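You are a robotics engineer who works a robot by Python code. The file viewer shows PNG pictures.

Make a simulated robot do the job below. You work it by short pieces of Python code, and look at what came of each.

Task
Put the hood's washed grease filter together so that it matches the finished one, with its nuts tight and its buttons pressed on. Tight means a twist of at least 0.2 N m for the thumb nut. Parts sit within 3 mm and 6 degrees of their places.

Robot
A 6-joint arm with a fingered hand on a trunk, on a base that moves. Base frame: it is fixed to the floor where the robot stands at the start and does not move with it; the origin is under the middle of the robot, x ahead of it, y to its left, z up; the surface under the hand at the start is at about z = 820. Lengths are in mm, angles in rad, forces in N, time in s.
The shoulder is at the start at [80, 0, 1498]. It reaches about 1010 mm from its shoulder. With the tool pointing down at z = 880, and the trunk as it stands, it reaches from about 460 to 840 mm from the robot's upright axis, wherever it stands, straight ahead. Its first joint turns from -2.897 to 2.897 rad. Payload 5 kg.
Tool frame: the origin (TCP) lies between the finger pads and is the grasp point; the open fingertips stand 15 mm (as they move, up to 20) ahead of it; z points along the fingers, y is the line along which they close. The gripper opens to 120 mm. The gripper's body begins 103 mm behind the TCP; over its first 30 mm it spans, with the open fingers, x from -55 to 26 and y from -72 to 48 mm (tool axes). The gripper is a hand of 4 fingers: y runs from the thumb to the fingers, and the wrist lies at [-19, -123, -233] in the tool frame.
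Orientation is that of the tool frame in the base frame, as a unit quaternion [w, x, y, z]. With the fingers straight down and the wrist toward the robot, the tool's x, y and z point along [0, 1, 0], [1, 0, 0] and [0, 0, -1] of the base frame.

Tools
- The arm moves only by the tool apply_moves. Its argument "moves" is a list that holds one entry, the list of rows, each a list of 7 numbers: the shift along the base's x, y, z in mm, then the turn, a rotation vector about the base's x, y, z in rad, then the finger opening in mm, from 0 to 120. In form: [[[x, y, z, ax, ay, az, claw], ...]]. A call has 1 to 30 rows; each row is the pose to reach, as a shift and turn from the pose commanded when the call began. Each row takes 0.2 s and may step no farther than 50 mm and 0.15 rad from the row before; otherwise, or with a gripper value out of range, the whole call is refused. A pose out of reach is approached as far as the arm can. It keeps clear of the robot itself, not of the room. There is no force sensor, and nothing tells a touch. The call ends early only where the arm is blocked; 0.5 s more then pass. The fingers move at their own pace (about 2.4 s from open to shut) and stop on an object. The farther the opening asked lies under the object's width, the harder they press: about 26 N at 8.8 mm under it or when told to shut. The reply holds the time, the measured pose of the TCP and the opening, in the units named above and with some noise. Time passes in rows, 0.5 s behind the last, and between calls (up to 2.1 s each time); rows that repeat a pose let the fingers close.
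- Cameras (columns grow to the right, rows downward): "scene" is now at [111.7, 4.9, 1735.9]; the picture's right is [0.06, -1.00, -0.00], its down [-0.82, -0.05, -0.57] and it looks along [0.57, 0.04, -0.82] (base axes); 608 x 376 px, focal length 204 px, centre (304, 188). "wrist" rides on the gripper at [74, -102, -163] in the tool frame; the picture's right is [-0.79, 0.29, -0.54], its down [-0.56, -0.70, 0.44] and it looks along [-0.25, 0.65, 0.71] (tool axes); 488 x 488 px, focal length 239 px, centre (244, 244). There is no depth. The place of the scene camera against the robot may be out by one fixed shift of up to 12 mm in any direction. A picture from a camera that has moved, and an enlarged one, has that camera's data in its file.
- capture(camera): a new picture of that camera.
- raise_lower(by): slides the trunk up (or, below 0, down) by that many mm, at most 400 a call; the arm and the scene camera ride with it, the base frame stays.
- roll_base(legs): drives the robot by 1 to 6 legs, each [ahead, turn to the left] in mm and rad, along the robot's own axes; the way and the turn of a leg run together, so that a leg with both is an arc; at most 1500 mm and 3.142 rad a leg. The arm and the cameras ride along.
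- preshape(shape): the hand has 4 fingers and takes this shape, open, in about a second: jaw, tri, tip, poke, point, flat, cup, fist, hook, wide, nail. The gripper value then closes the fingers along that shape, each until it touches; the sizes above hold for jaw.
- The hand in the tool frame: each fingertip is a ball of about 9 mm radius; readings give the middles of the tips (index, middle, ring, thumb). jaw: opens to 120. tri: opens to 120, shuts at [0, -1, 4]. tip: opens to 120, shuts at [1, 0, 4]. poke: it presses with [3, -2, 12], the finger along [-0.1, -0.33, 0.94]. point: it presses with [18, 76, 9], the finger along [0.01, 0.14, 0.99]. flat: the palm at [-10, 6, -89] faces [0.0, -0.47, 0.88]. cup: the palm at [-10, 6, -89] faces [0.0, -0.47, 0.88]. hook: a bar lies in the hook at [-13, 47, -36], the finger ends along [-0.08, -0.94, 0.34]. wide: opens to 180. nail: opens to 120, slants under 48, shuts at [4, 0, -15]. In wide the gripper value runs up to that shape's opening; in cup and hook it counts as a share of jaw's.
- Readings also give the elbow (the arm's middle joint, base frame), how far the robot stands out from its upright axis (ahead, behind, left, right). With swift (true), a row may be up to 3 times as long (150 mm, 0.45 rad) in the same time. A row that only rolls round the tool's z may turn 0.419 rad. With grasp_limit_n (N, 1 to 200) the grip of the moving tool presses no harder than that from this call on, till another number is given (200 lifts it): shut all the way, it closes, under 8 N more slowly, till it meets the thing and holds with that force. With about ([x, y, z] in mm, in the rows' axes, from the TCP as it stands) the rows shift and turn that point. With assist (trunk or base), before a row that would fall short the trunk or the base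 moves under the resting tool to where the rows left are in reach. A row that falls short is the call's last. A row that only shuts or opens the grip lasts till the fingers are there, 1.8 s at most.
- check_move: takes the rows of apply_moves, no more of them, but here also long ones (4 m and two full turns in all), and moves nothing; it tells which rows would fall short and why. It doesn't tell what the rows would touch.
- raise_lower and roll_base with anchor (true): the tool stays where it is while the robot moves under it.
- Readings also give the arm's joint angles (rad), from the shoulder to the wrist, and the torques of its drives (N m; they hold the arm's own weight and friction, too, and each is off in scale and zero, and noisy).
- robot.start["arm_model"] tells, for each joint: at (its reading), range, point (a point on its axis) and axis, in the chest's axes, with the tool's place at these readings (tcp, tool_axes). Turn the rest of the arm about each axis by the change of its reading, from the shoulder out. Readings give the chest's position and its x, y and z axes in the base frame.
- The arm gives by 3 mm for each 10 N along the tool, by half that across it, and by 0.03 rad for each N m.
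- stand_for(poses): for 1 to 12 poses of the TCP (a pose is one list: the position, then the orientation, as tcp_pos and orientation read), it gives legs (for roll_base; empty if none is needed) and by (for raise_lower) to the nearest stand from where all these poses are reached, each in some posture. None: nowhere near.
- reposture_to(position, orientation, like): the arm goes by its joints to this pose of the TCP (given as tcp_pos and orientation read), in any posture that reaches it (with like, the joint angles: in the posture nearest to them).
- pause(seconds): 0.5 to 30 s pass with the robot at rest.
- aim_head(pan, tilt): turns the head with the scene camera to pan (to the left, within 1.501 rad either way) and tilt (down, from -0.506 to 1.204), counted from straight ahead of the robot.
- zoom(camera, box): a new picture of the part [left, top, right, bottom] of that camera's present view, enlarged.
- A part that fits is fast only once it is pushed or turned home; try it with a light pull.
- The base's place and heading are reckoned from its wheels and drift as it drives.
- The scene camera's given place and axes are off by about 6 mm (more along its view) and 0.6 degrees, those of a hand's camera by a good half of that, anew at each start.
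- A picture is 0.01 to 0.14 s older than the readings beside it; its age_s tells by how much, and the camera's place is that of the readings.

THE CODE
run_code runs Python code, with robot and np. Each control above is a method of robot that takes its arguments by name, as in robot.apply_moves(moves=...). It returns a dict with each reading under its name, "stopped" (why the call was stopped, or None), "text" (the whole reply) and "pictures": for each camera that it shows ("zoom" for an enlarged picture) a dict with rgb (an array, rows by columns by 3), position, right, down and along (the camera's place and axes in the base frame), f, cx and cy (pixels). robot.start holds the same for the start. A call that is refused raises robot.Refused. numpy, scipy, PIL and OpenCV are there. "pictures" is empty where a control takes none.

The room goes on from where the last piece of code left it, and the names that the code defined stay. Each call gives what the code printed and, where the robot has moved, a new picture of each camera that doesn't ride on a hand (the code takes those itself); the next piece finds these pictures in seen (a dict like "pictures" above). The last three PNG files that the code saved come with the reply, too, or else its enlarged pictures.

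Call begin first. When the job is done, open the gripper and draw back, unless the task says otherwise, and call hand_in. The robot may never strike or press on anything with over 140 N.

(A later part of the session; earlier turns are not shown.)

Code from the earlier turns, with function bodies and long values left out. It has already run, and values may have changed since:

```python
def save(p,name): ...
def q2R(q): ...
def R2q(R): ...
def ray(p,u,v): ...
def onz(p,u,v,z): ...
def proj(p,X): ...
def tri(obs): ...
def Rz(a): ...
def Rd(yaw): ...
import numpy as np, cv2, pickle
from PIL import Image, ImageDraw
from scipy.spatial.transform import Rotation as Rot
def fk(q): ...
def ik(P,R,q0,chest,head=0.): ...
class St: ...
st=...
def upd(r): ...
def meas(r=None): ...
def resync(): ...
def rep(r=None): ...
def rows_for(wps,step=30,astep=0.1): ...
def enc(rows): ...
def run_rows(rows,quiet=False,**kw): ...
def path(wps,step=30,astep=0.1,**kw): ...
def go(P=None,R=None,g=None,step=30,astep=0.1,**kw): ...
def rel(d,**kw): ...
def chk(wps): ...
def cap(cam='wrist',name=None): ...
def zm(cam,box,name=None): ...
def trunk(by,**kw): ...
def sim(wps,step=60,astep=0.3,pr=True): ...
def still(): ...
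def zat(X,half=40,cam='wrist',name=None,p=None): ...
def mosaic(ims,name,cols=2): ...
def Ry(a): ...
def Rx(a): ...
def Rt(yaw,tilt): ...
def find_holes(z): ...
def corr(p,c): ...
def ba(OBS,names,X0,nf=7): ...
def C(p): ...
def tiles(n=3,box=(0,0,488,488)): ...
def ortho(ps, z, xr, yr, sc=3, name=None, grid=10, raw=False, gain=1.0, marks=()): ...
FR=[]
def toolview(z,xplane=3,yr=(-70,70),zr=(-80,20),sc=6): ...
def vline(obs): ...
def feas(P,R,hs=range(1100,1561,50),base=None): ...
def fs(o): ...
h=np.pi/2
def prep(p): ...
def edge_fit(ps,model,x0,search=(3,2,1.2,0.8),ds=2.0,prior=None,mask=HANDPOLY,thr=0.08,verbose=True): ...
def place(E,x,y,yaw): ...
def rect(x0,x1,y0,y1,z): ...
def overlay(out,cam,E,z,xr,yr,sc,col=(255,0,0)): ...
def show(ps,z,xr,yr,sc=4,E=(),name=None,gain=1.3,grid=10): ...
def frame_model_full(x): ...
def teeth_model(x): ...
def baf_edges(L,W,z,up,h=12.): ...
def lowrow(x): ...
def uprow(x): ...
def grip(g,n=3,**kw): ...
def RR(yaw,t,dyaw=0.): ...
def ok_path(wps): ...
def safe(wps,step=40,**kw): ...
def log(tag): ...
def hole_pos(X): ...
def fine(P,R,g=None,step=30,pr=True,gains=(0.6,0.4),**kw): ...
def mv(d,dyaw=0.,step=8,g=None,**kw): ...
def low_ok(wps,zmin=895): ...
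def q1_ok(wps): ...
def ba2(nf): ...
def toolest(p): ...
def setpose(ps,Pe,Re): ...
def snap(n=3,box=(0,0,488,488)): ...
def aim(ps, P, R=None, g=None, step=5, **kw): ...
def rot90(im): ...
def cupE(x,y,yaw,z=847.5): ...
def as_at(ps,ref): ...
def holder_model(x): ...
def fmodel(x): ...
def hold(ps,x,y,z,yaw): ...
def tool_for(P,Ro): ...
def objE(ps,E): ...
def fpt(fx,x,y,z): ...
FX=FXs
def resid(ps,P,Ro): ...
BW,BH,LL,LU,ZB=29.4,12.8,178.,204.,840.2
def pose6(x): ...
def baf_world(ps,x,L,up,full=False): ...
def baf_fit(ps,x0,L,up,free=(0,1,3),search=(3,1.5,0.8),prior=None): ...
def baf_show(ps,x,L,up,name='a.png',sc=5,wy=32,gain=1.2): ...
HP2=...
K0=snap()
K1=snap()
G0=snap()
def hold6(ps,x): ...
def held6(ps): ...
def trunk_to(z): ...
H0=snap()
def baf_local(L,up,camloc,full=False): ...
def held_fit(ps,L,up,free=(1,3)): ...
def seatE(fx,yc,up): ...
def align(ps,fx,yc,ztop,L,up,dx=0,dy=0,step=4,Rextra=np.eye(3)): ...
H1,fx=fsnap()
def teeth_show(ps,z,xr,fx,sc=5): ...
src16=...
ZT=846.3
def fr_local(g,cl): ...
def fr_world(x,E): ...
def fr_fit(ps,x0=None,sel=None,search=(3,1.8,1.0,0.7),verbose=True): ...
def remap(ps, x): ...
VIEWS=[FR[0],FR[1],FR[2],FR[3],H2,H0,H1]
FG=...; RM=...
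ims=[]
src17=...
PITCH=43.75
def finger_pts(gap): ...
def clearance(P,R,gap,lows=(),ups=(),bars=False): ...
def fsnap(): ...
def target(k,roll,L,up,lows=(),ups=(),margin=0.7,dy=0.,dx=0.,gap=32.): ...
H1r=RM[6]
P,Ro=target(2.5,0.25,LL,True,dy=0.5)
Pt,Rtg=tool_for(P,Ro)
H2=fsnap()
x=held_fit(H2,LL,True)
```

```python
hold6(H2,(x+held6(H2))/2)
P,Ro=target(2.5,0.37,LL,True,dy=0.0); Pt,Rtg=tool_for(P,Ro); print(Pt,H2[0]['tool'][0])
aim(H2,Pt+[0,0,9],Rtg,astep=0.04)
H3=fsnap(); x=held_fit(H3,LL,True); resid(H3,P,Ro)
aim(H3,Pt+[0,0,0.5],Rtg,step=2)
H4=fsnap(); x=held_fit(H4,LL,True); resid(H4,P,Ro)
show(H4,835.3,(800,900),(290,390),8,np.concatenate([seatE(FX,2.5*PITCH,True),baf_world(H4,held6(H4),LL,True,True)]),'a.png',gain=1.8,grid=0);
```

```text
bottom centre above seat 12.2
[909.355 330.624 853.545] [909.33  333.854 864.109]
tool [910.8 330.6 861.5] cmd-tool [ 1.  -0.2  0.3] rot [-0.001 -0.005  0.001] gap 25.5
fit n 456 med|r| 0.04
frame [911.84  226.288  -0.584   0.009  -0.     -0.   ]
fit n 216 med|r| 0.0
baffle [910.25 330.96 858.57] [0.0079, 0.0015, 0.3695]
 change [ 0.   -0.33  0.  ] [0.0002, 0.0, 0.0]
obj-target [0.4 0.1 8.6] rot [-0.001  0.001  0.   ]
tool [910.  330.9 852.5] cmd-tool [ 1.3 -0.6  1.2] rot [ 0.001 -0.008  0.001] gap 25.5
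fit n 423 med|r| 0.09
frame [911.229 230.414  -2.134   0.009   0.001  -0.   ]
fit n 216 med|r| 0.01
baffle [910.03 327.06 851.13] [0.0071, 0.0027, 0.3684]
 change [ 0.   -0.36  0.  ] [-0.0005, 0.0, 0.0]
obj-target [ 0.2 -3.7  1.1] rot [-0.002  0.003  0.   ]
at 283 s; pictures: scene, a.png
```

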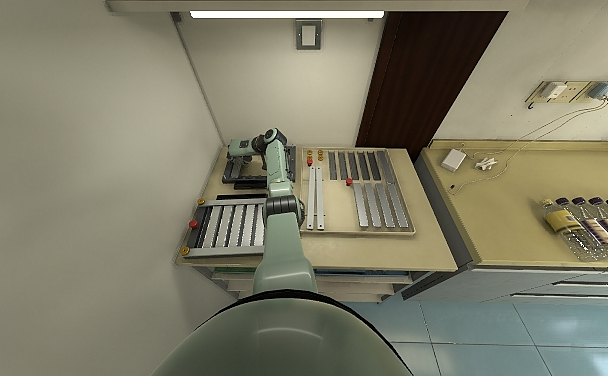

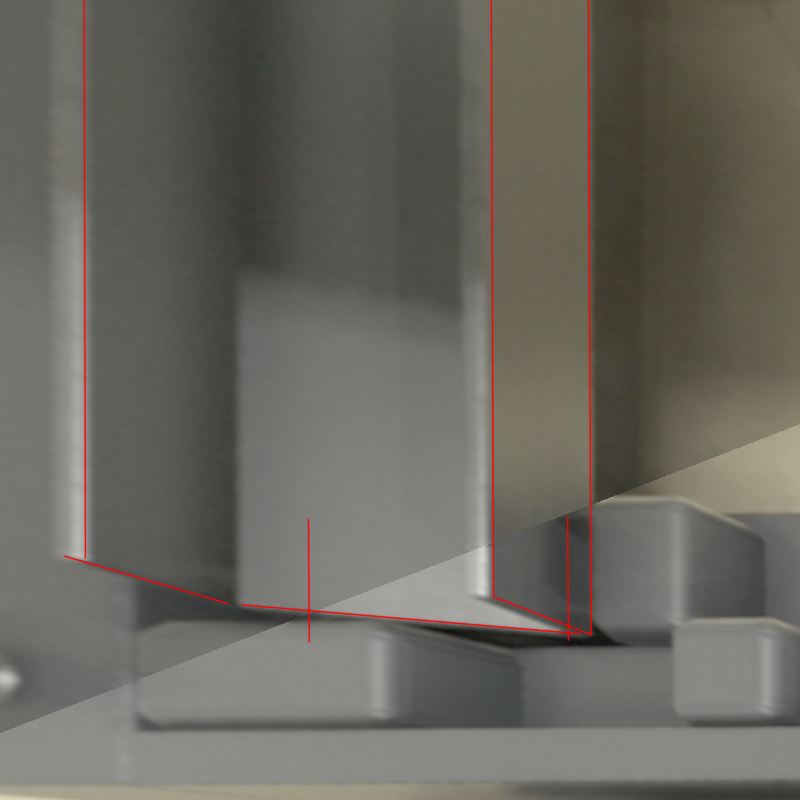

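```python
src18=r'''
def teeth_local(cl):
    E=[]
    for sg in (-1,1):
        for ks,z,x0,x1 in ((np.arange(-1.5,2),845.4,93.5,101.5),(np.arange(-2,3),835.1,76.5,88)):
            for k in ks:
                if sg==1: continue
                for s_ in (-1,1): E.append([(sg*x0,k*PITCH+s_*5.6,z),(sg*x1,k*PITCH+s_*5.6,z)])
    return E
def visible(E,cam,boxes,n=8):
    # split edges and keep the pieces not hidden by boxes (P,R,lo,hi)
    out=[]
    for a,b in E:
        m=max(1,int(np.linalg.norm(b-a)/n))
        for i in range(m):
            p,q=a+(b-a)*i/m,a+(b-a)*(i+1)/m; hid=False
            for X in (p,q):
                for P,R,lo,hi in boxes:
                    o=R.T@(cam-P); d=R.T@(X-cam); d[np.abs(d)<1e-9]=1e-9
                    t1=(np.array(lo)-o)/d;t2=(np.array(hi)-o)/d
                    tn=np.minimum(t1,t2).max();tf=np.maximum(t1,t2).min()
                    if tn<tf and tn<1.0: hid=True
            if not hid: out.append([p,q])
    return np.array(out)
PLACED=[]   # boxes in frame coordinates
def fr_fit(ps,x0=None,held=None,search=(2.5,1.6,1.0,0.7),verbose=True):
    x0=np.array([FX[0]+0.6,FX[1],-0.8,FX[2]+.001,0,0]) if x0 is None else x0
    Rf=Rz(x0[3]); tf=np.array([x0[0],x0[1],x0[2]])
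    cl=Rf.T@(C(ps[0])['position']-tf); E=np.array(list(fr_local(FG,cl))+teeth_local(cl),float)
    boxes=list(PLACED)+[(np.zeros(3),np.eye(3),(-141,-102,823),(-113,102,846))]
    if held is not None:
        P,R=pose6(held6(ps)); boxes.append((Rf.T@(P-tf),Rf.T@R,-np.array(held[0])-3,np.array(held[1])+3))
    E=visible(E,cl,boxes)
    return edge_fit(ps[1:],lambda x:fr_world(x,E),x0,search=search,mask=HP2,prior=np.array([.5,.5,0.25,.003,.0004,.0004]),verbose=verbose,ds=1.5)
def bbox(L): return ((L/2,BW/2,BH),(L/2,BW/2,0))
def fsnap(held=None):
    raw=snap(); x=fr_fit(raw,held=held); print('frame',x.round(3)); ps=remap(raw,x); ps[0]['raw']=raw; return ps
'''
open('lib.py','a').write(src18); exec(src18)
H4=fsnap(bbox(LL)); x=held_fit(H4,LL,True); resid(H4,P,Ro)
show(H4,835.3,(800,900),(280,390),7,np.concatenate([place(teeth_local(None),*FX),fmodel(FX),baf_world(H4,held6(H4),LL,True,True)]),'a.png',gain=1.8,grid=0);
```

```text
tool [909.9 330.8 852.5] cmd-tool [ 1.5 -0.5  1.3] rot [ 0.001 -0.008  0.001] gap 25.5
fit n 530 med|r| 0.09
frame [911.235 227.005  -2.18    0.009  -0.     -0.001]
fit n 217 med|r| 0.01
baffle [909.91 330.38 851.19] [0.007, 0.0035, 0.3692]
 change [ 0.   -0.37  0.  ] [-0.0008, 0.0, 0.0]
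obj-target [ 0.1 -0.4  1.2] rot [-0.001  0.003  0.001]
at 284 s; pictures: scene, a.png
```

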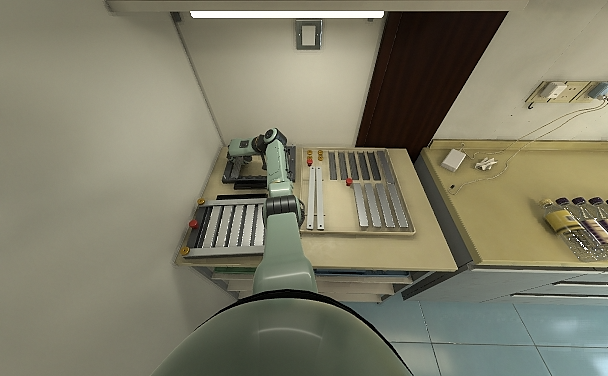

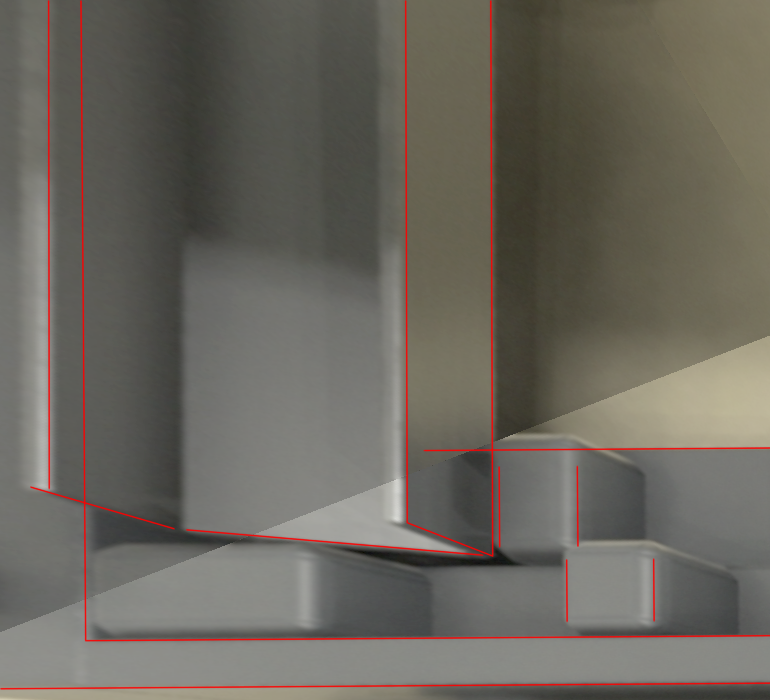

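```python
go(st.P+[0,0.3,-0.7],quiet=True)
grip(32); go(st.P+[0,-3,12],step=4,quiet=True)
safe([([905,310,905],Rt(h,0.35),None)],step=15)
H5=fsnap()
xs=np.r_[fpt(FX,0,2.5*PITCH,825.9+BH),FX[2],0,0]
x=baf_fit(H5,xs,LL,True); print((x-xs).round(3)); baf_show(H5,xs,LL,True,sc=6,wy=40,gain=1.8);
```

```text
gap 31.2 tips [0.9, 25.8, 4.6] [-0.1, -24.9, 4.0] tcp [911.2, 330.7, 853.3]
tool [904.3 310.5 905.2] cmd-tool [ 0.7 -0.5 -0.2] rot [-0.003 -0.003 -0.   ] gap 31.2
fit n 715 med|r| 0.07
frame [911.393 226.206  -1.304   0.007  -0.001  -0.001]
fit n 199 med|r| 0.01
baffle [910.43 338.8  838.7 ] [0.0082, 0.0, 0.0]
[0.634 3.014 0.    0.001 0.    0.   ]
at 289 s; pictures: scene, a.png
```

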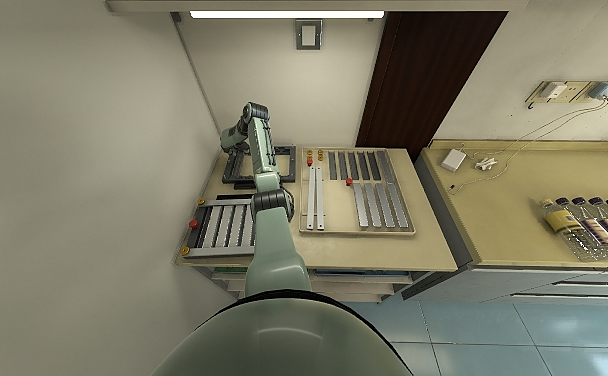

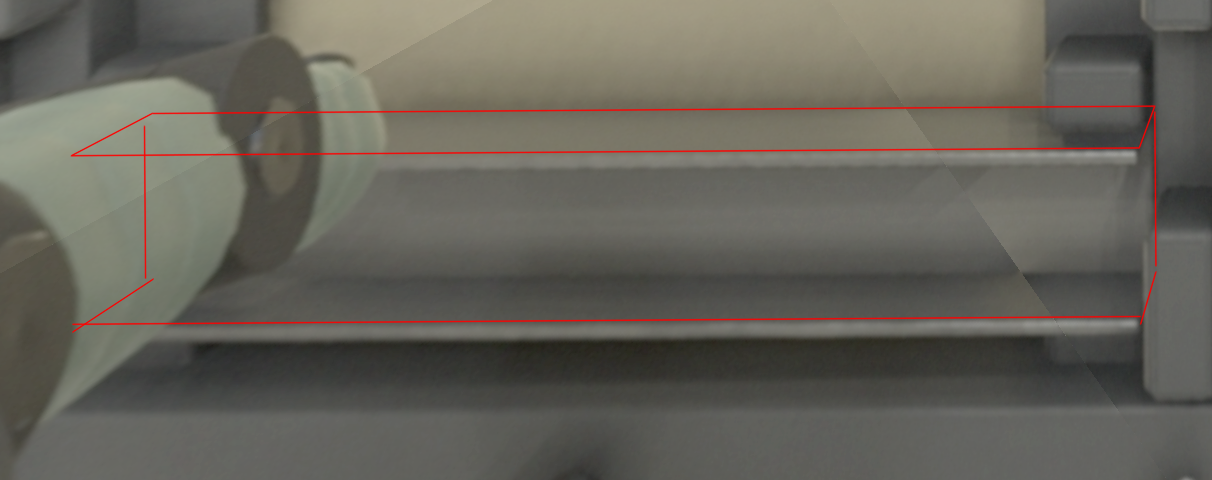

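```python
safe([([870,270,935],Rt(0.6,0.15),None),([880,255,915],Rt(0.0,0.0),None)],step=30)
H6=fsnap(); print(C(H6[0])['position'])
mosaic([baf_show(A,xs,LL,True,None,sc=6,wy=35,gain=1.8) for A in (H5,H6)],'a.png',1)
```

```text
tool [879.1 255.6 914.4] cmd-tool [ 0.9 -0.6  0.6] rot [-0.002  0.004  0.001] gap 31.2
fit n 1185 med|r| 0.09
frame [911.152 226.322  -1.292   0.007   0.      0.001]
[ 774.362  328.945 1078.905]
at 293 s; pictures: scene, a.png
```

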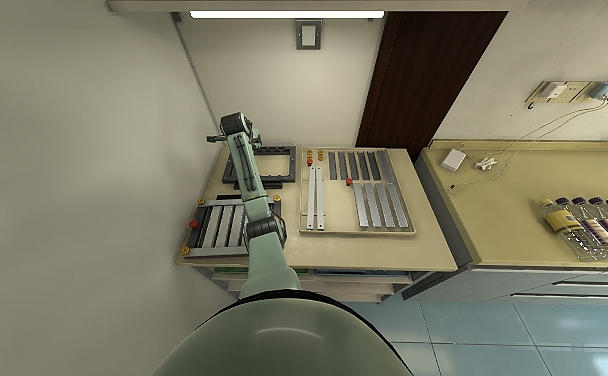

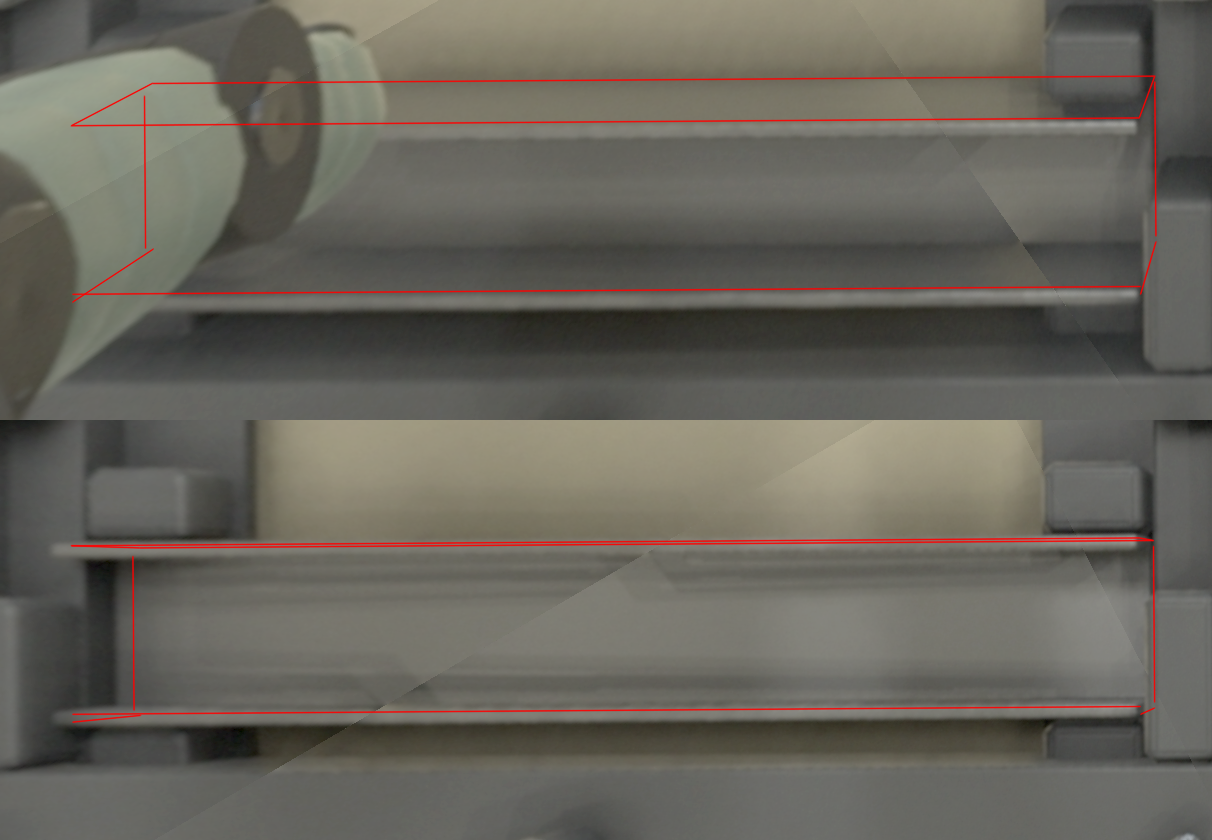

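```python
BW,BH,LL,LU,TW=30.0,13.0,180.0,205.5,1.9
def rimE(x):
    P,R=pose6([x[0],x[1],x[2],x[3],0,0]); L,W,t=x[4:7]
    E=[[(-L/2,s*w,0),(L/2,s*w,0)] for s in(-1,1) for w in (W/2,W/2-t)]+[[(e*L/2,s*(W/2-1.5),0),(e*L/2,s*(W/2-.4),0)] for s in(-1,1) for e in(-1,1)]
    return np.array(E)@R.T+P
xr_=edge_fit(H5[1:]+H6[1:],rimE,[xs[0]+1.5,xs[1]+.5,838.9,xs[3],180,30,1.9],search=(0.8,0.6),ds=0.5,mask=HP2,thr=0.04,prior=np.ones(7));print(xr_,xr_[:3]-xs[:3])
ims=[]
for A in (K0,K1,G0):
    x=baf_fit(A,[667,-141.5,839,0.015,0,0],LL,True,free=(0,1,2,3),search=(1.5,1,0.7)); ims.append(baf_show(A,x,LL,True,None,sc=6,wy=24,gain=1.5)[:285,:1220])
mosaic(ims,'a.png',1)
```

```text
fit n 2365 med|r| 0.03
[910.782 335.812 840.182   0.008 179.447  30.317   2.257] [0.984 0.023 1.482]
fit n 261 med|r| 0.02
baffle [ 668.03 -142.82  840.11] [0.011, 0.0, 0.0]
fit n 227 med|r| 0.02
baffle [ 668.09 -142.21  840.02] [0.0114, 0.0, 0.0]
fit n 220 med|r| 0.03
baffle [ 666.4  -140.76  839.86] [0.0163, 0.0, 0.0]
at 293 s; pictures: a.png
```

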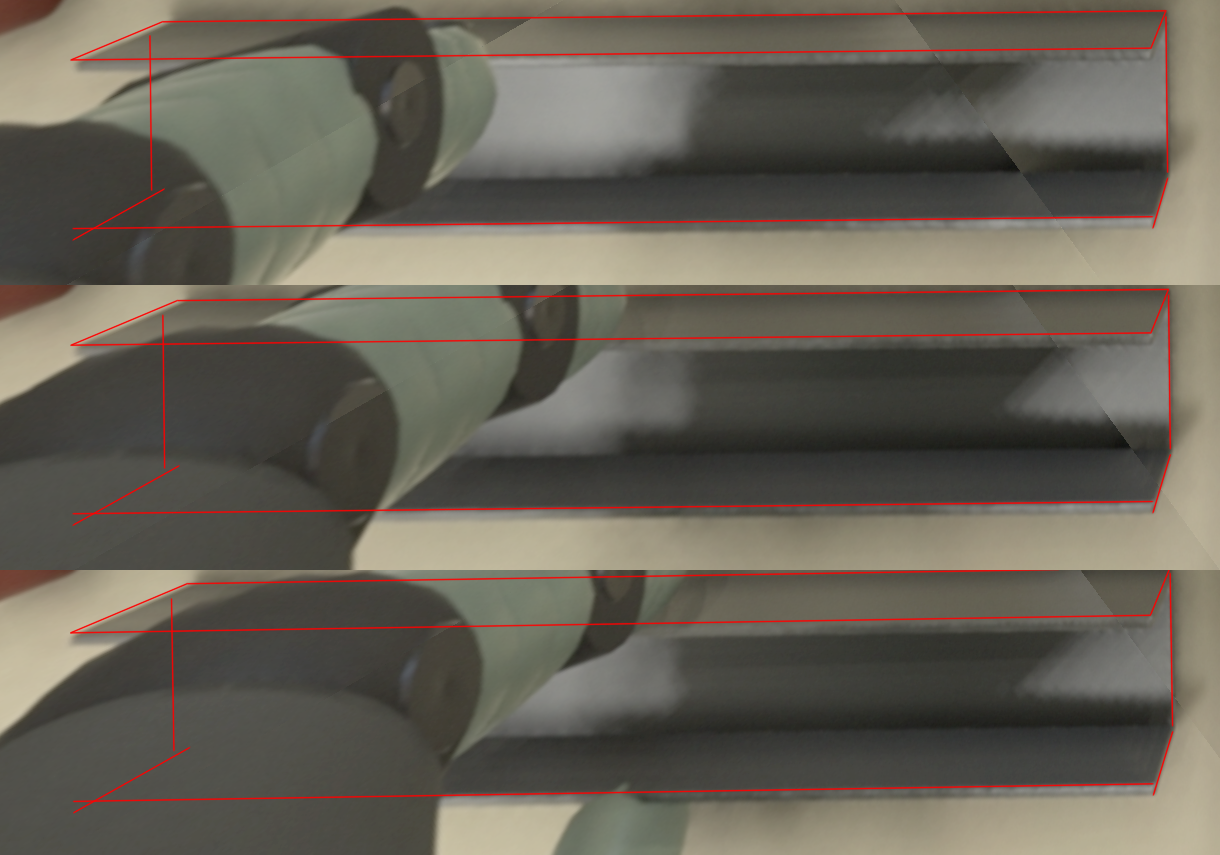

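```python
BW,BH,LL,LU,TW,ZB=30.0,13.9,179.5,205.3,2.0,840.2
PLACED.append((np.array([0,2.5*PITCH,0]),np.eye(3),(-92,-17,825),(92,17,841.5)))
FAR=[np.array([900.3-1.8*i,-106.6-48.3*i,ZB,-0.033,0,0]) for i in range(5)]
src19=r'''
def hover_push(xb,L=None,up=True):
    R=Rd(xb[3]); 
    safe([([st.P[0],st.P[1],max(st.P[2],905)],None,None),([xb[0],xb[1],905],R,50),([xb[0],xb[1],875],R,50)],step=30)
    K=snap(); x=baf_fit(K,xb,LL,True,free=(0,1,3),search=(2.5,1.5,0.8)); return K,x
def do_push(K,x,dy):
    s=np.sign(dy); R=Rd(x[3])
    aim(K,[x[0],x[1]-0.5,858],R,step=8); aim(K,[x[0],x[1]-0.5,846.0],R,step=4); rep()
    n=Rz(x[3])@[0,1,0]
    go(st.P+n*(dy+s*3),step=3,quiet=True); rep()
    go(st.P-n*s*3,step=3,quiet=True); go(st.P+[0,0,15],step=5,quiet=True); go(st.P+[0,0,30],step=15,quiet=True)
    y=x.copy(); y[:3]+=n*dy; return y
'''
open('lib.py','a').write(src19); exec(src19)
K,x=hover_push(FAR[0]); baf_show(K,x,LL,True,wy=45);
```

```text
tool [ 900.1 -107.3  875.7] cmd-tool [ 0.2  0.7 -0.7] rot [-0.008  0.004 -0.004] gap 46.6
fit n 299 med|r| 0.07
baffle [ 902.12 -107.03  840.2 ] [-0.0297, 0.0, 0.0]
at 297 s; pictures: scene, a.png
```

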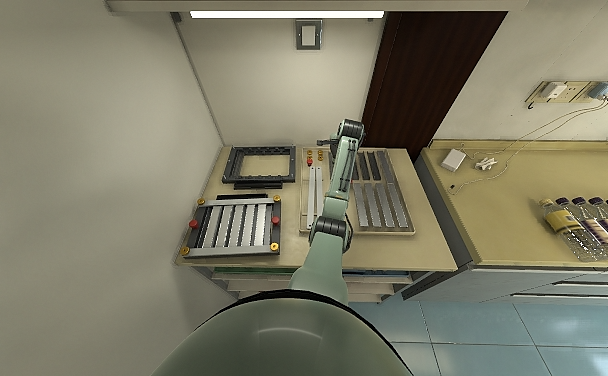

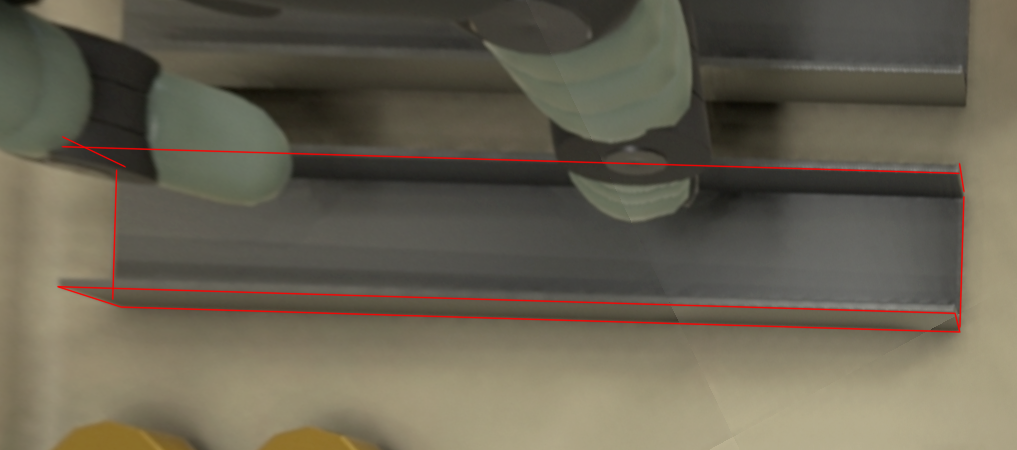

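```python
xb=do_push(K,x,10)
src20=r'''
def hover_pick(xb,sgn,t,L,up,g=36,zs=(905,878)):
    R=RR(sgn*h,t,xb[3])
    safe([([st.P[0],st.P[1],max(st.P[2],zs[0])],None,None),([xb[0],xb[1],zs[0]],R,g),([xb[0],xb[1],zs[1]],R,g)],step=30)
    K=snap(); x=baf_fit(K,xb,L,up,free=(0,1,3),search=(4,2.5,1.5,0.8)); return K,x
def do_pick(K,xb,sgn,t,L,up,dx=0.,dy=0.,zt=844.0,force=6):
    R=RR(sgn*h,t,xb[3]); off=-4.0*np.sin(t)+dx
    aim(K,[xb[0]+off,xb[1]+dy,857],R,step=8)
    K1=snap(); x=baf_fit(K1,xb,L,up,search=(2,1.2,0.8)); R=RR(sgn*h,t,x[3])
    aim(K1,[x[0]+off,x[1]+dy+off*x[3],zt],R,step=3); rep()
    grip(22,grasp_limit_n=force)
    G0=snap(); xg=baf_fit(G0,x+[0,dy,0,0,0,0],L,up,search=(2.5,1.5,0.8)); hold6(G0,xg); print('in tool',st.obj[0])
    i0=baf_show(G0,xg,L,up,None,wy=26,gain=1.5)
    go(st.P+[0,0,25],step=5,quiet=True)
    G1=snap(); x1=held_fit(G1,L,up); i1=baf_show(G1,x1,L,up,None,wy=26,gain=1.5)
    w=min(i0.shape[1],i1.shape[1]); mosaic([i0[:255,:w],i1[:255,:w]],'a.png',1)
    return G1
'''
open('lib.py','a').write(src20); exec(src20)
K,xb=hover_pick(xb,1,0.35,LL,True); baf_show(K,xb,LL,True,wy=45);
```

```text
t 299.4 tcp [ 901.6 -105.7  844.5] err [-0.69   1.132 -0.812] rot [ 0.006 -0.005  0.006] gap 46.6 q [0.265, 0.688, 0.0, 1.276, 0.145, -1.332, -0.225] elb [459.6, -34.7, 980.8] stop None
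t 300.9 tcp [901.8 -92.4 844.4] err [-0.876  1.438 -0.912] rot [ 0.006 -0.005  0.006] gap 46.8 q [0.246, 0.684, 0.0, 1.285, 0.133, -1.335, -0.206] elb [457.0, -25.4, 980.2] stop None
tool [902.6 -96.  878.4] cmd-tool [-0.2 -1.1 -0.4] rot [-0.002 -0.002 -0.001] gap 36.9
fit n 251 med|r| 0.1
baffle [904.13 -96.31 840.2 ] [-0.0486, 0.0, 0.0]
at 308 s; pictures: scene, a.png
```

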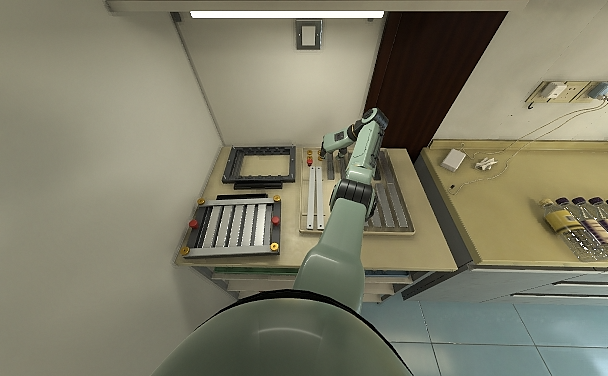

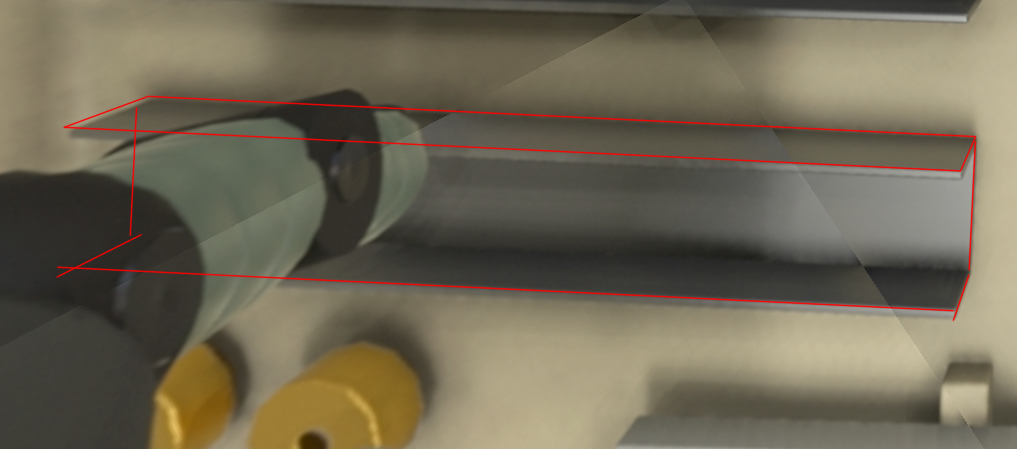

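```python
xb[2]=839.2; xb=baf_fit(K,xb,LL,True)
G1=do_pick(K,xb,1,0.35,LL,True,zt=843.2)
```

```text
fit n 254 med|r| 0.07
baffle [904.35 -95.63 839.2 ] [-0.0473, 0.0, 0.0]
tool [900.6 -96.7 856.6] cmd-tool [ 2.3 -0.1  0.1] rot [-0.005 -0.005 -0.003] gap 36.9
fit n 226 med|r| 0.07
baffle [902.86 -95.8  839.2 ] [-0.046, 0.0, 0.0]
t 311.3 tcp [903.5 -95.9 841.5] err [-0.257 -0.112 -1.787] rot [0.007 0.007 0.005] gap 36.9 q [0.375, 0.993, 0.0, 0.649, 0.719, -1.562, -1.991] elb [516.4, -90.6, 1081.5] stop None
gap 25.8 tips [0.3, 21.8, 5.3] [0.8, -23.2, 3.7] tcp [903.2, -95.8, 841.7]
tool [902.5 -95.5 842. ] cmd-tool [ 1.3 -0.3  1.3] rot [-0.009 -0.009 -0.003] gap 25.8
fit n 202 med|r| 0.09
baffle [903.08 -95.21 839.2 ] [-0.043, 0.0, 0.0]
in tool [0.408 0.329 2.869]
tool [902.7 -95.2 868. ] cmd-tool [ 1.  -0.6  0.3] rot [-0.002 -0.001 -0.002] gap 25.5
fit n 183 med|r| 0.09
baffle [903.35 -95.   865.14] [-0.0332, -0.0078, -0.0067]
 change [ 0.   -0.12  0.  ] [0.0115, 0.0, 0.0]
at 315 s; pictures: scene, a.png
```

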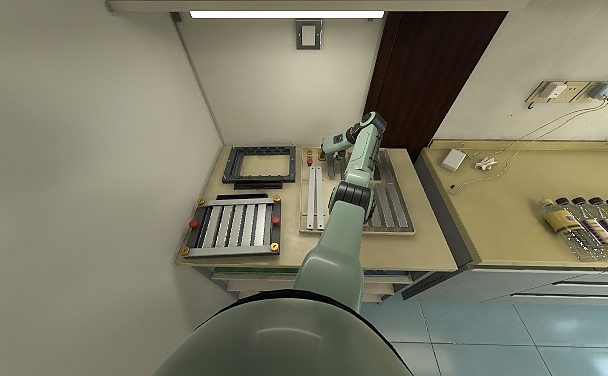

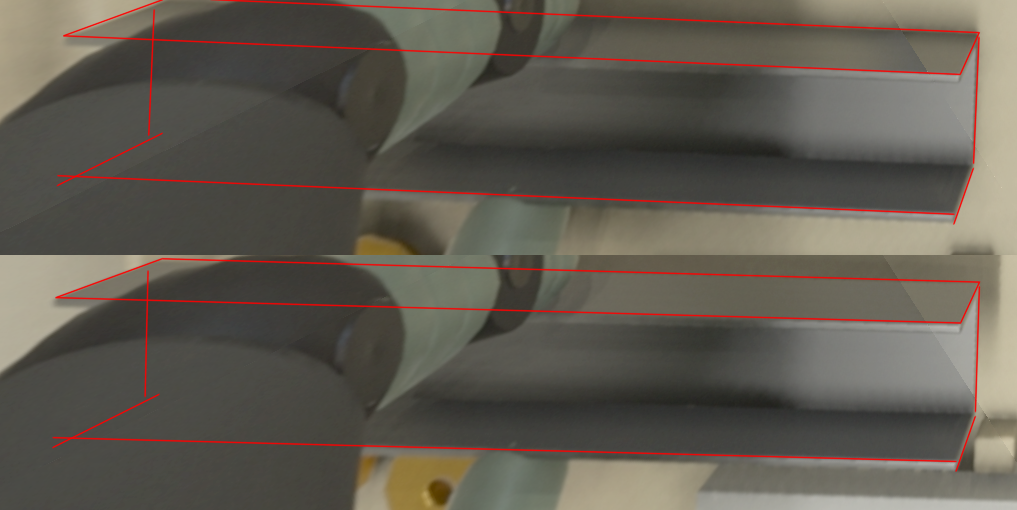

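```python
src21=r'''
def clearance(P,R,gap,lows=(),ups=()):
    X=(finger_pts(gap)@R.T+P-[FX[0],FX[1],0])@Rz(FX[2]); x,y,z=X.T
    hgt=np.full(len(X),823.3)
    for k in lows:
        hgt[(np.abs(y-k*PITCH)<15.5)]=828.5
        hgt[(np.abs(np.abs(y-k*PITCH)-14)<1.8)]=840.2
    for k in ups: hgt[np.abs(y-k*PITCH)<15.8]=846.2
    hgt[(np.abs(y)>131.3)&(np.abs(y)<160)]=ZT
    hgt[np.hypot(x,np.abs(y)-145.5)<5.5]=858.7
    return (z-hgt).min()
def target(k,roll,up,lows=(),ups=(),margin=0.5,dy=0.,dx=0.,gap=33.,pr=True):
    Ro=Rz(FX[2])@Rx(roll); t,r=st.obj
    if (st.R@r)[0,0]<0: Ro=Ro@Rz(np.pi)
    zs=826.2 if up else ZUP
    B=fpt(FX,dx,k*PITCH+dy,zs+abs(np.sin(roll))*BW/2+0.7)
    P=B+Ro@[0,0,BH]; Pt,Rt_=tool_for(P,Ro)
    c=min(clearance(Pt,Rt_,g,lows,ups) for g in (26,gap))
    if c<margin: P=P+[0,0,margin-c]; B=B+[0,0,margin-c]
    if pr: print('roll',roll,'bottom centre above seat',round(B[2]-zs,1),'low edge',round(B[2]-zs-abs(np.sin(roll))*BW/2,1))
    return P,Ro
def carry(k,L,up,z=885):
    Ro=Rz(FX[2]); t,r=st.obj
    if (st.R@r)[0,0]<0: Ro=Ro@Rz(np.pi)
    Pt,Rt_=tool_for(fpt(FX,0,k*PITCH,z),Ro)
    safe([([st.P[0],st.P[1],915],None,None),([Pt[0],Pt[1],915],Rt_,None),(Pt,Rt_,None)],step=22,astep=0.06)
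    H=fsnap(bbox(L)); x=held_fit(H,L,up); hold6(H,x); return H
def lower(H,P,Ro,L,up):
    Pt,Rt_=tool_for(P,Ro); aim(H,Pt+[0,0,16],Rt_,astep=0.04,step=6); aim(H,Pt+[0,0,11],Rt_,step=3)
    H=fsnap(bbox(L)); x=held_fit(H,L,up); hold6(H,x); resid(H,P,Ro)
    Pt,Rt_=tool_for(P,Ro); aim(H,Pt+[0,0,1],Rt_,step=2.5)
    H=fsnap(bbox(L)); x=held_fit(H,L,up); hold6(H,x); resid(H,P,Ro)
    E=np.concatenate([place(teeth_local(None),*FX),fmodel(FX),baf_world(H,x,L,up,True)])
    im=show(H,x[2]-7,(790,1030),(x[1]-45,x[1]+45),5,E,None,gain=1.8,grid=0); Image.fromarray(rot90(im)).save('a.png')
    return H
def release(H,P,Ro,k,L,up,g=33,view=None):
    Pt,Rt_=tool_for(P,Ro); Pe,Re=H[0]['tool']
    if np.linalg.norm(Pt-Pe)>0.5 or np.linalg.norm(Rot.from_matrix(Rt_@Re.T).as_rotvec())>0.005:
        aim(H,Pt,Rt_,step=2)
    grip(g); go(st.P+[0,0,14],step=4,quiet=True)
    safe([(st.P+[0,0,35],None,None)],step=15)
    safe([([880,FX[1]+k*PITCH-70,915],Rt(0,0),None)],step=30)
    V=fsnap(); xs=np.r_[fpt(FX,0,k*PITCH,840.2 if up else 846.2),FX[2],0,0]
    baf_show(V,xs,L,up,'a.png',sc=5,wy=35,gain=1.8); return V
'''
open('lib.py','a').write(src21); exec(src21)
ZUP=832.3
H=carry(1.5,LL,True)
for roll in (0,0.1,0.15,0.2,0.25,0.3): target(1.5,roll,True,lows=[2.5])
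```

```text
tool [908.  292.9 886.3] cmd-tool [ 1.5 -1.2  1.6] rot [-0.006 -0.005 -0.005] gap 27.8
fit n 669 med|r| 0.09
frame [911.651 226.674  -2.016   0.008  -0.001  -0.001]
fit n 205 med|r| 0.09
baffle [907.62 292.75 885.53] [0.0296, 0.0054, 0.0072]
 change [ 0.   -0.17  0.  ] [0.0189, 0.0, 0.0]
roll 0 bottom centre above seat 14.1 low edge 14.1
roll 0.1 bottom centre above seat 10.0 low edge 8.5
roll 0.15 bottom centre above seat 8.5 low edge 6.3
roll 0.2 bottom centre above seat 7.1 low edge 4.1
roll 0.25 bottom centre above seat 5.7 low edge 2.0
roll 0.3 bottom centre above seat 6.0 low edge 1.6
at 321 s; pictures: scene, 959_zoom.png, 960_zoom.png, 961_zoom.png
```

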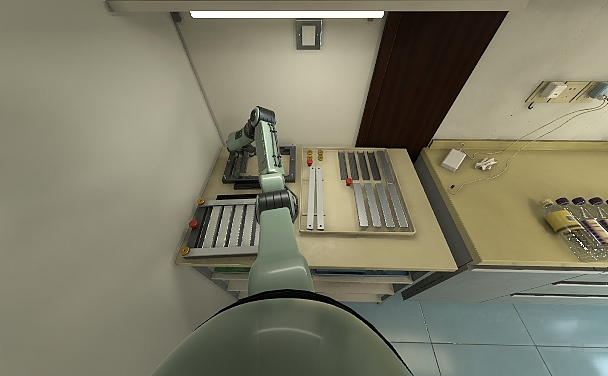

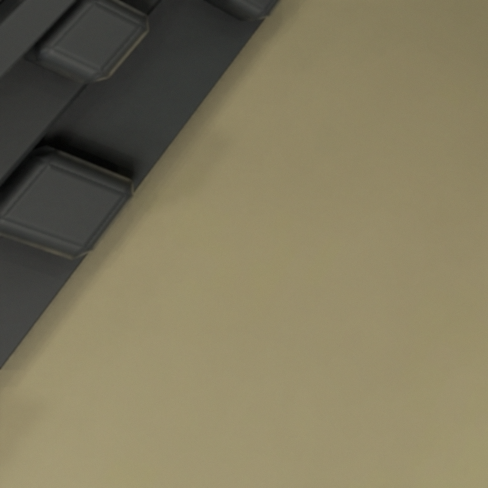

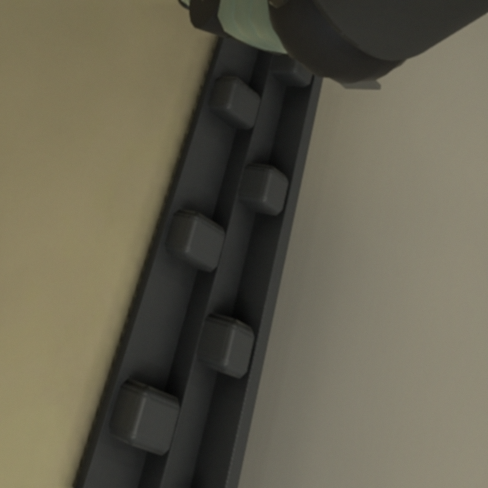

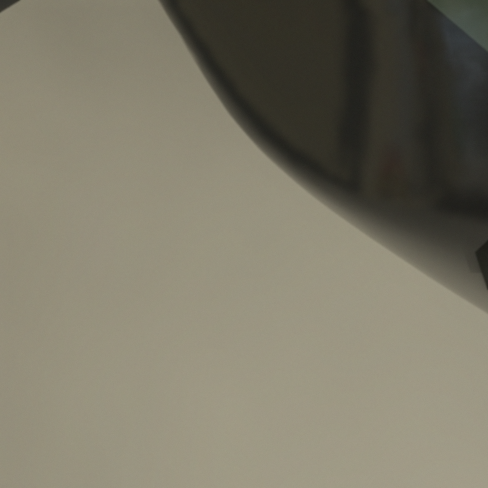

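```python
P,Ro=target(1.5,0.17,True,lows=[2.5],dy=0.2); H=lower(H,P,Ro,LL,True)
```

```text
roll 0.17 bottom centre above seat 8.0 low edge 5.4
tool [910.9 289.5 859.8] cmd-tool [ 1.1 -1.1  1.3] rot [ 0.001 -0.002 -0.001] gap 27.7
fit n 625 med|r| 0.09
frame [911.912 227.074  -1.001   0.007  -0.001  -0.001]
fit n 201 med|r| 0.11
baffle [910.18 289.54 858.12] [-0.0267, -0.002, 0.1625]
 change [0.   0.14 0.  ] [-0.0314, 0.0, 0.0]
obj-target [ 0.  -0.4 10.3] rot [-0.007 -0.002 -0.034]
tool [911.  289.3 850.5] cmd-tool [ 1.  -0.6  1.4] rot [ 0.001 -0.002 -0.002] gap 27.7
fit n 615 med|r| 0.1
frame [911.732 226.499  -1.63    0.009  -0.     -0.001]
fit n 220 med|r| 0.1
baffle [910.53 289.96 849.36] [0.0064, -0.0007, 0.1695]
 change [ 0.   -0.09  0.  ] [-0.0006, 0.0, 0.0]
obj-target [0.4 0.1 1.5] rot [-0.    -0.001 -0.001]
at 325 s; pictures: scene, a.png
```

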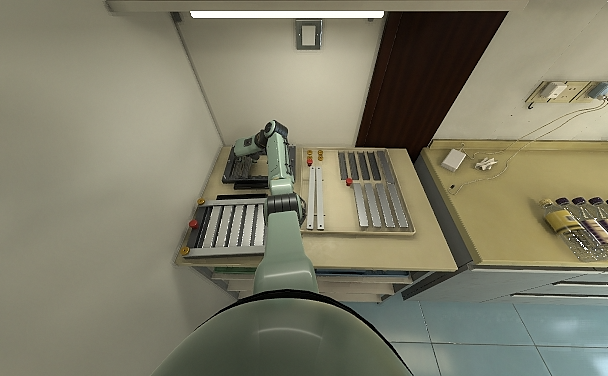

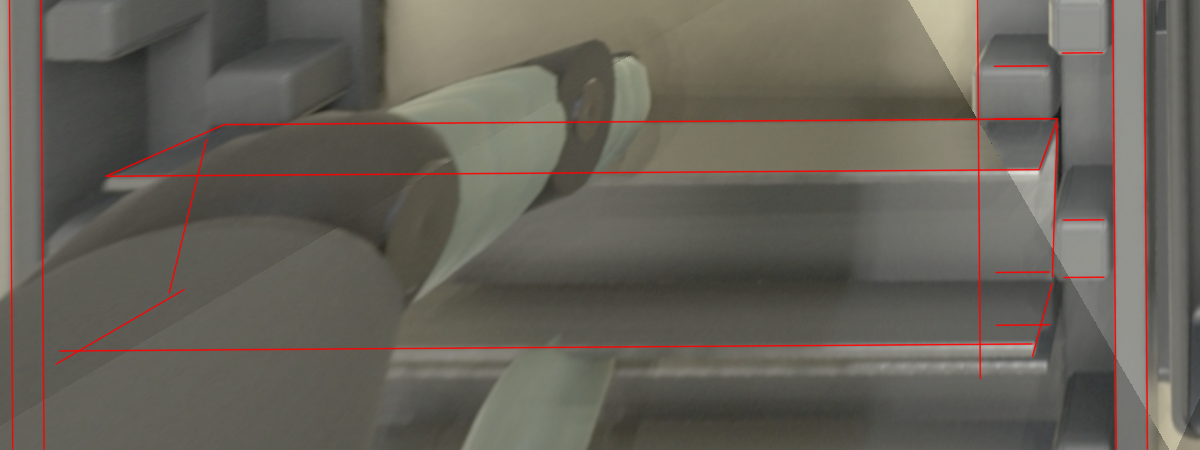

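```python
V=release(H,P,Ro,1.5,LL,True)
```

```text
gap 33.9 tips [0.9, 24.7, 4.7] [0.5, -27.1, 2.6] tcp [910.7, 289.6, 849.3]
tool [879.2 221.7 912.9] cmd-tool [0.8 0.4 2.1] rot [-0.006  0.002 -0.003] gap 34.2
fit n 1055 med|r| 0.09
frame [911.825 225.889  -2.366   0.009   0.      0.001]
at 334 s; pictures: scene, a.png
```

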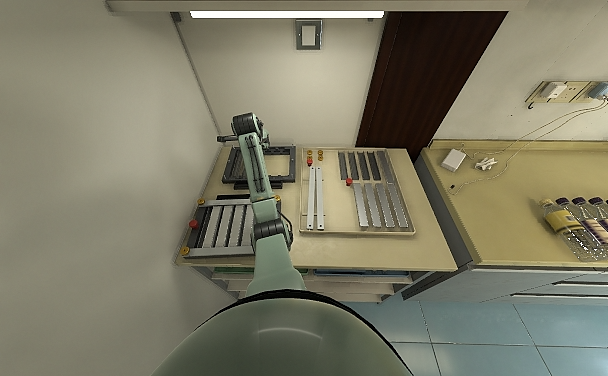

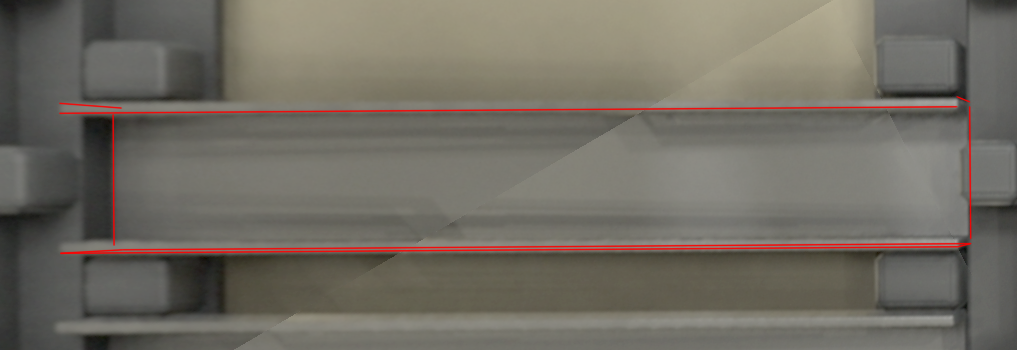

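```python
def addlow(k): PLACED.append((np.array([0,k*PITCH,0]),np.eye(3),(-92,-17,825),(92,17,841.5)))
addlow(1.5)
f=FAR[1].copy(); f[2]=839.3; f[0]+=1.5
K,x=hover_push(f); i0=baf_show(K,x,LL,True,None,wy=30)
assert np.linalg.norm(x[:2]-f[:2])<3.5 and abs(x[3]-f[3])<0.02
xb=do_push(K,x,35); xb[3]-=0.015
K,xb=hover_pick(xb,1,0.35,LL,True); i1=baf_show(K,xb,LL,True,None,wy=30)
mosaic([i0[:295,:1010],i1[:295,:1010]],'a.png',1)
```

```text
tool [ 899.8 -154.1  876.2] cmd-tool [ 0.2 -0.8 -1.2] rot [ 0.001  0.002 -0.005] gap 48.6
fit n 302 med|r| 0.01
baffle [ 901.3  -155.32  839.3 ] [-0.0292, 0.0, 0.0]
t 340.1 tcp [ 902.1 -157.3  844. ] err [ 0.559 -0.728 -0.836] rot [ 0.004 -0.004 -0.003] gap 48.6 q [0.344, 0.733, 0.0, 1.19, 0.195, -1.306, -0.295] elb [467.2, -58.7, 996.0] stop None
t 342.9 tcp [ 901.8 -117.3  843.5] err [-0.85   1.288 -1.336] rot [ 0.004 -0.004 -0.003] gap 49.8 q [0.286, 0.698, 0.0, 1.255, 0.159, -1.325, -0.236] elb [459.0, -41.1, 985.4] stop None
tool [ 901.2 -120.5  877.9] cmd-tool [1.1 0.1 0.1] rot [-0.006 -0.001 -0.001] gap 36.1
fit n 256 med|r| 0.03
baffle [ 901.84 -121.18  839.3 ] [-0.0565, 0.0, 0.0]
at 350 s; pictures: scene, a.png
```

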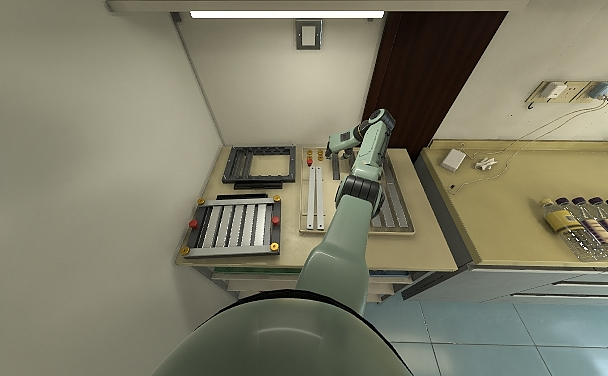

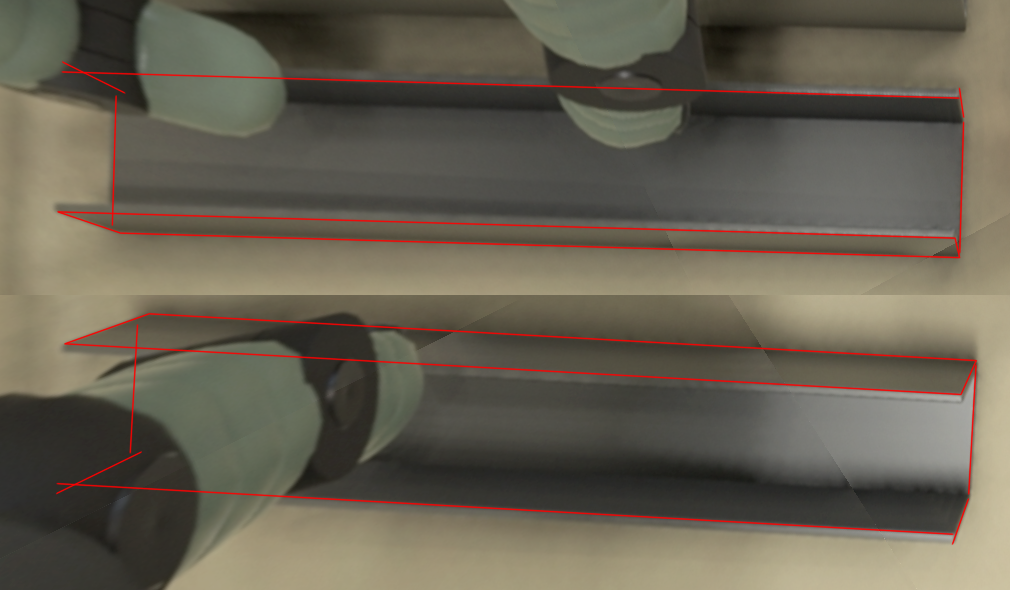

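```python
import shutil
G1=do_pick(K,xb,1,0.35,LL,True,zt=843.8); shutil.copy('a.png','b.png')
assert 23<st.last['finger_gap']<31
H=carry(0.5,LL,True)
P,Ro=target(0.5,0.17,True,lows=[2.5,1.5],dy=0.3); H=lower(H,P,Ro,LL,True)
```

```text
tool [ 901.2 -120.1  856.2] cmd-tool [ 0.4 -1.   0.8] rot [-0.003 -0.002 -0.007] gap 36.1
fit n 236 med|r| 0.0
baffle [ 901.89 -120.23  839.3 ] [-0.0551, 0.0, 0.0]
t 352.7 tcp [ 900.8 -121.2  843.4] err [-0.1   -0.039 -1.247] rot [-0.     0.002  0.001] gap 36.1 q [0.408, 1.016, 0.0, 0.609, 0.716, -1.557, -2.021] elb [517.6, -101.6, 1089.5] stop None
gap 25.8 tips [1.3, 22.8, 4.5] [-0.5, -21.7, 2.6] tcp [900.8, -121.1, 843.5]
tool [ 900.4 -121.3  843.8] cmd-tool [0.5 0.2 0.9] rot [ 0.    -0.002 -0.001] gap 25.8
fit n 206 med|r| 0.05
baffle [ 902.25 -119.37  839.3 ] [-0.0563, 0.0, 0.0]
in tool [-0.079  2.069  4.769]
tool [ 899.5 -121.1  868.3] cmd-tool [ 1.4 -0.   1.3] rot [-0.    -0.003 -0.001] gap 25.8
fit n 147 med|r| 0.05
baffle [ 901.37 -119.34  863.84] [-0.0577, 0.0009, 0.0006]
 change [ 0.   -0.15  0.  ] [-0.0012, 0.0, 0.0]
tool [906.8 247.1 888.5] cmd-tool [ 1.9 -0.9  1. ] rot [-0.004 -0.001 -0.001] gap 27.4
fit n 745 med|r| 0.09
frame [911.457 227.054  -2.218   0.007  -0.     -0.001]
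fit n 177 med|r| 0.03
baffle [907.66 247.62 886.24] [-0.0057, 0.0011, 0.0051]
 change [ 0.  -0.9  0. ] [-0.0148, 0.0, 0.0]
roll 0.17 bottom centre above seat 5.4 low edge 2.9
tool [910.2 244.4 857.4] cmd-tool [ 1.3 -0.3  1.8] rot [-0.004 -0.004  0.003] gap 25.3
fit n 693 med|r| 0.09
frame [911.948 226.777  -1.433   0.008  -0.     -0.001]
fit n 220 med|r| 0.08
baffle [910.57 246.09 854.66] [0.0247, 0.0033, 0.1694]
 change [0.   0.13 0.  ] [0.0229, 0.0, 0.0]
obj-target [ 0.1 -0.1  9.4] rot [-0.001  0.003  0.017]
tool [911.  245.5 850.2] cmd-tool [ 0.4 -1.2  0.7] rot [-0.002  0.    -0.006] gap 25.3
fit n 673 med|r| 0.09
frame [912.015 226.971  -1.257   0.009  -0.     -0.001]
fit n 205 med|r| 0.08
baffle [911.36 247.03 847.29] [0.0165, -0.004, 0.1686]
 change [0.   0.04 0.  ] [0.0006, 0.0, 0.0]
obj-target [0.9 0.8 2. ] rot [-0.001 -0.004  0.009]
at 366 s; pictures: scene, b.png, a.png
```

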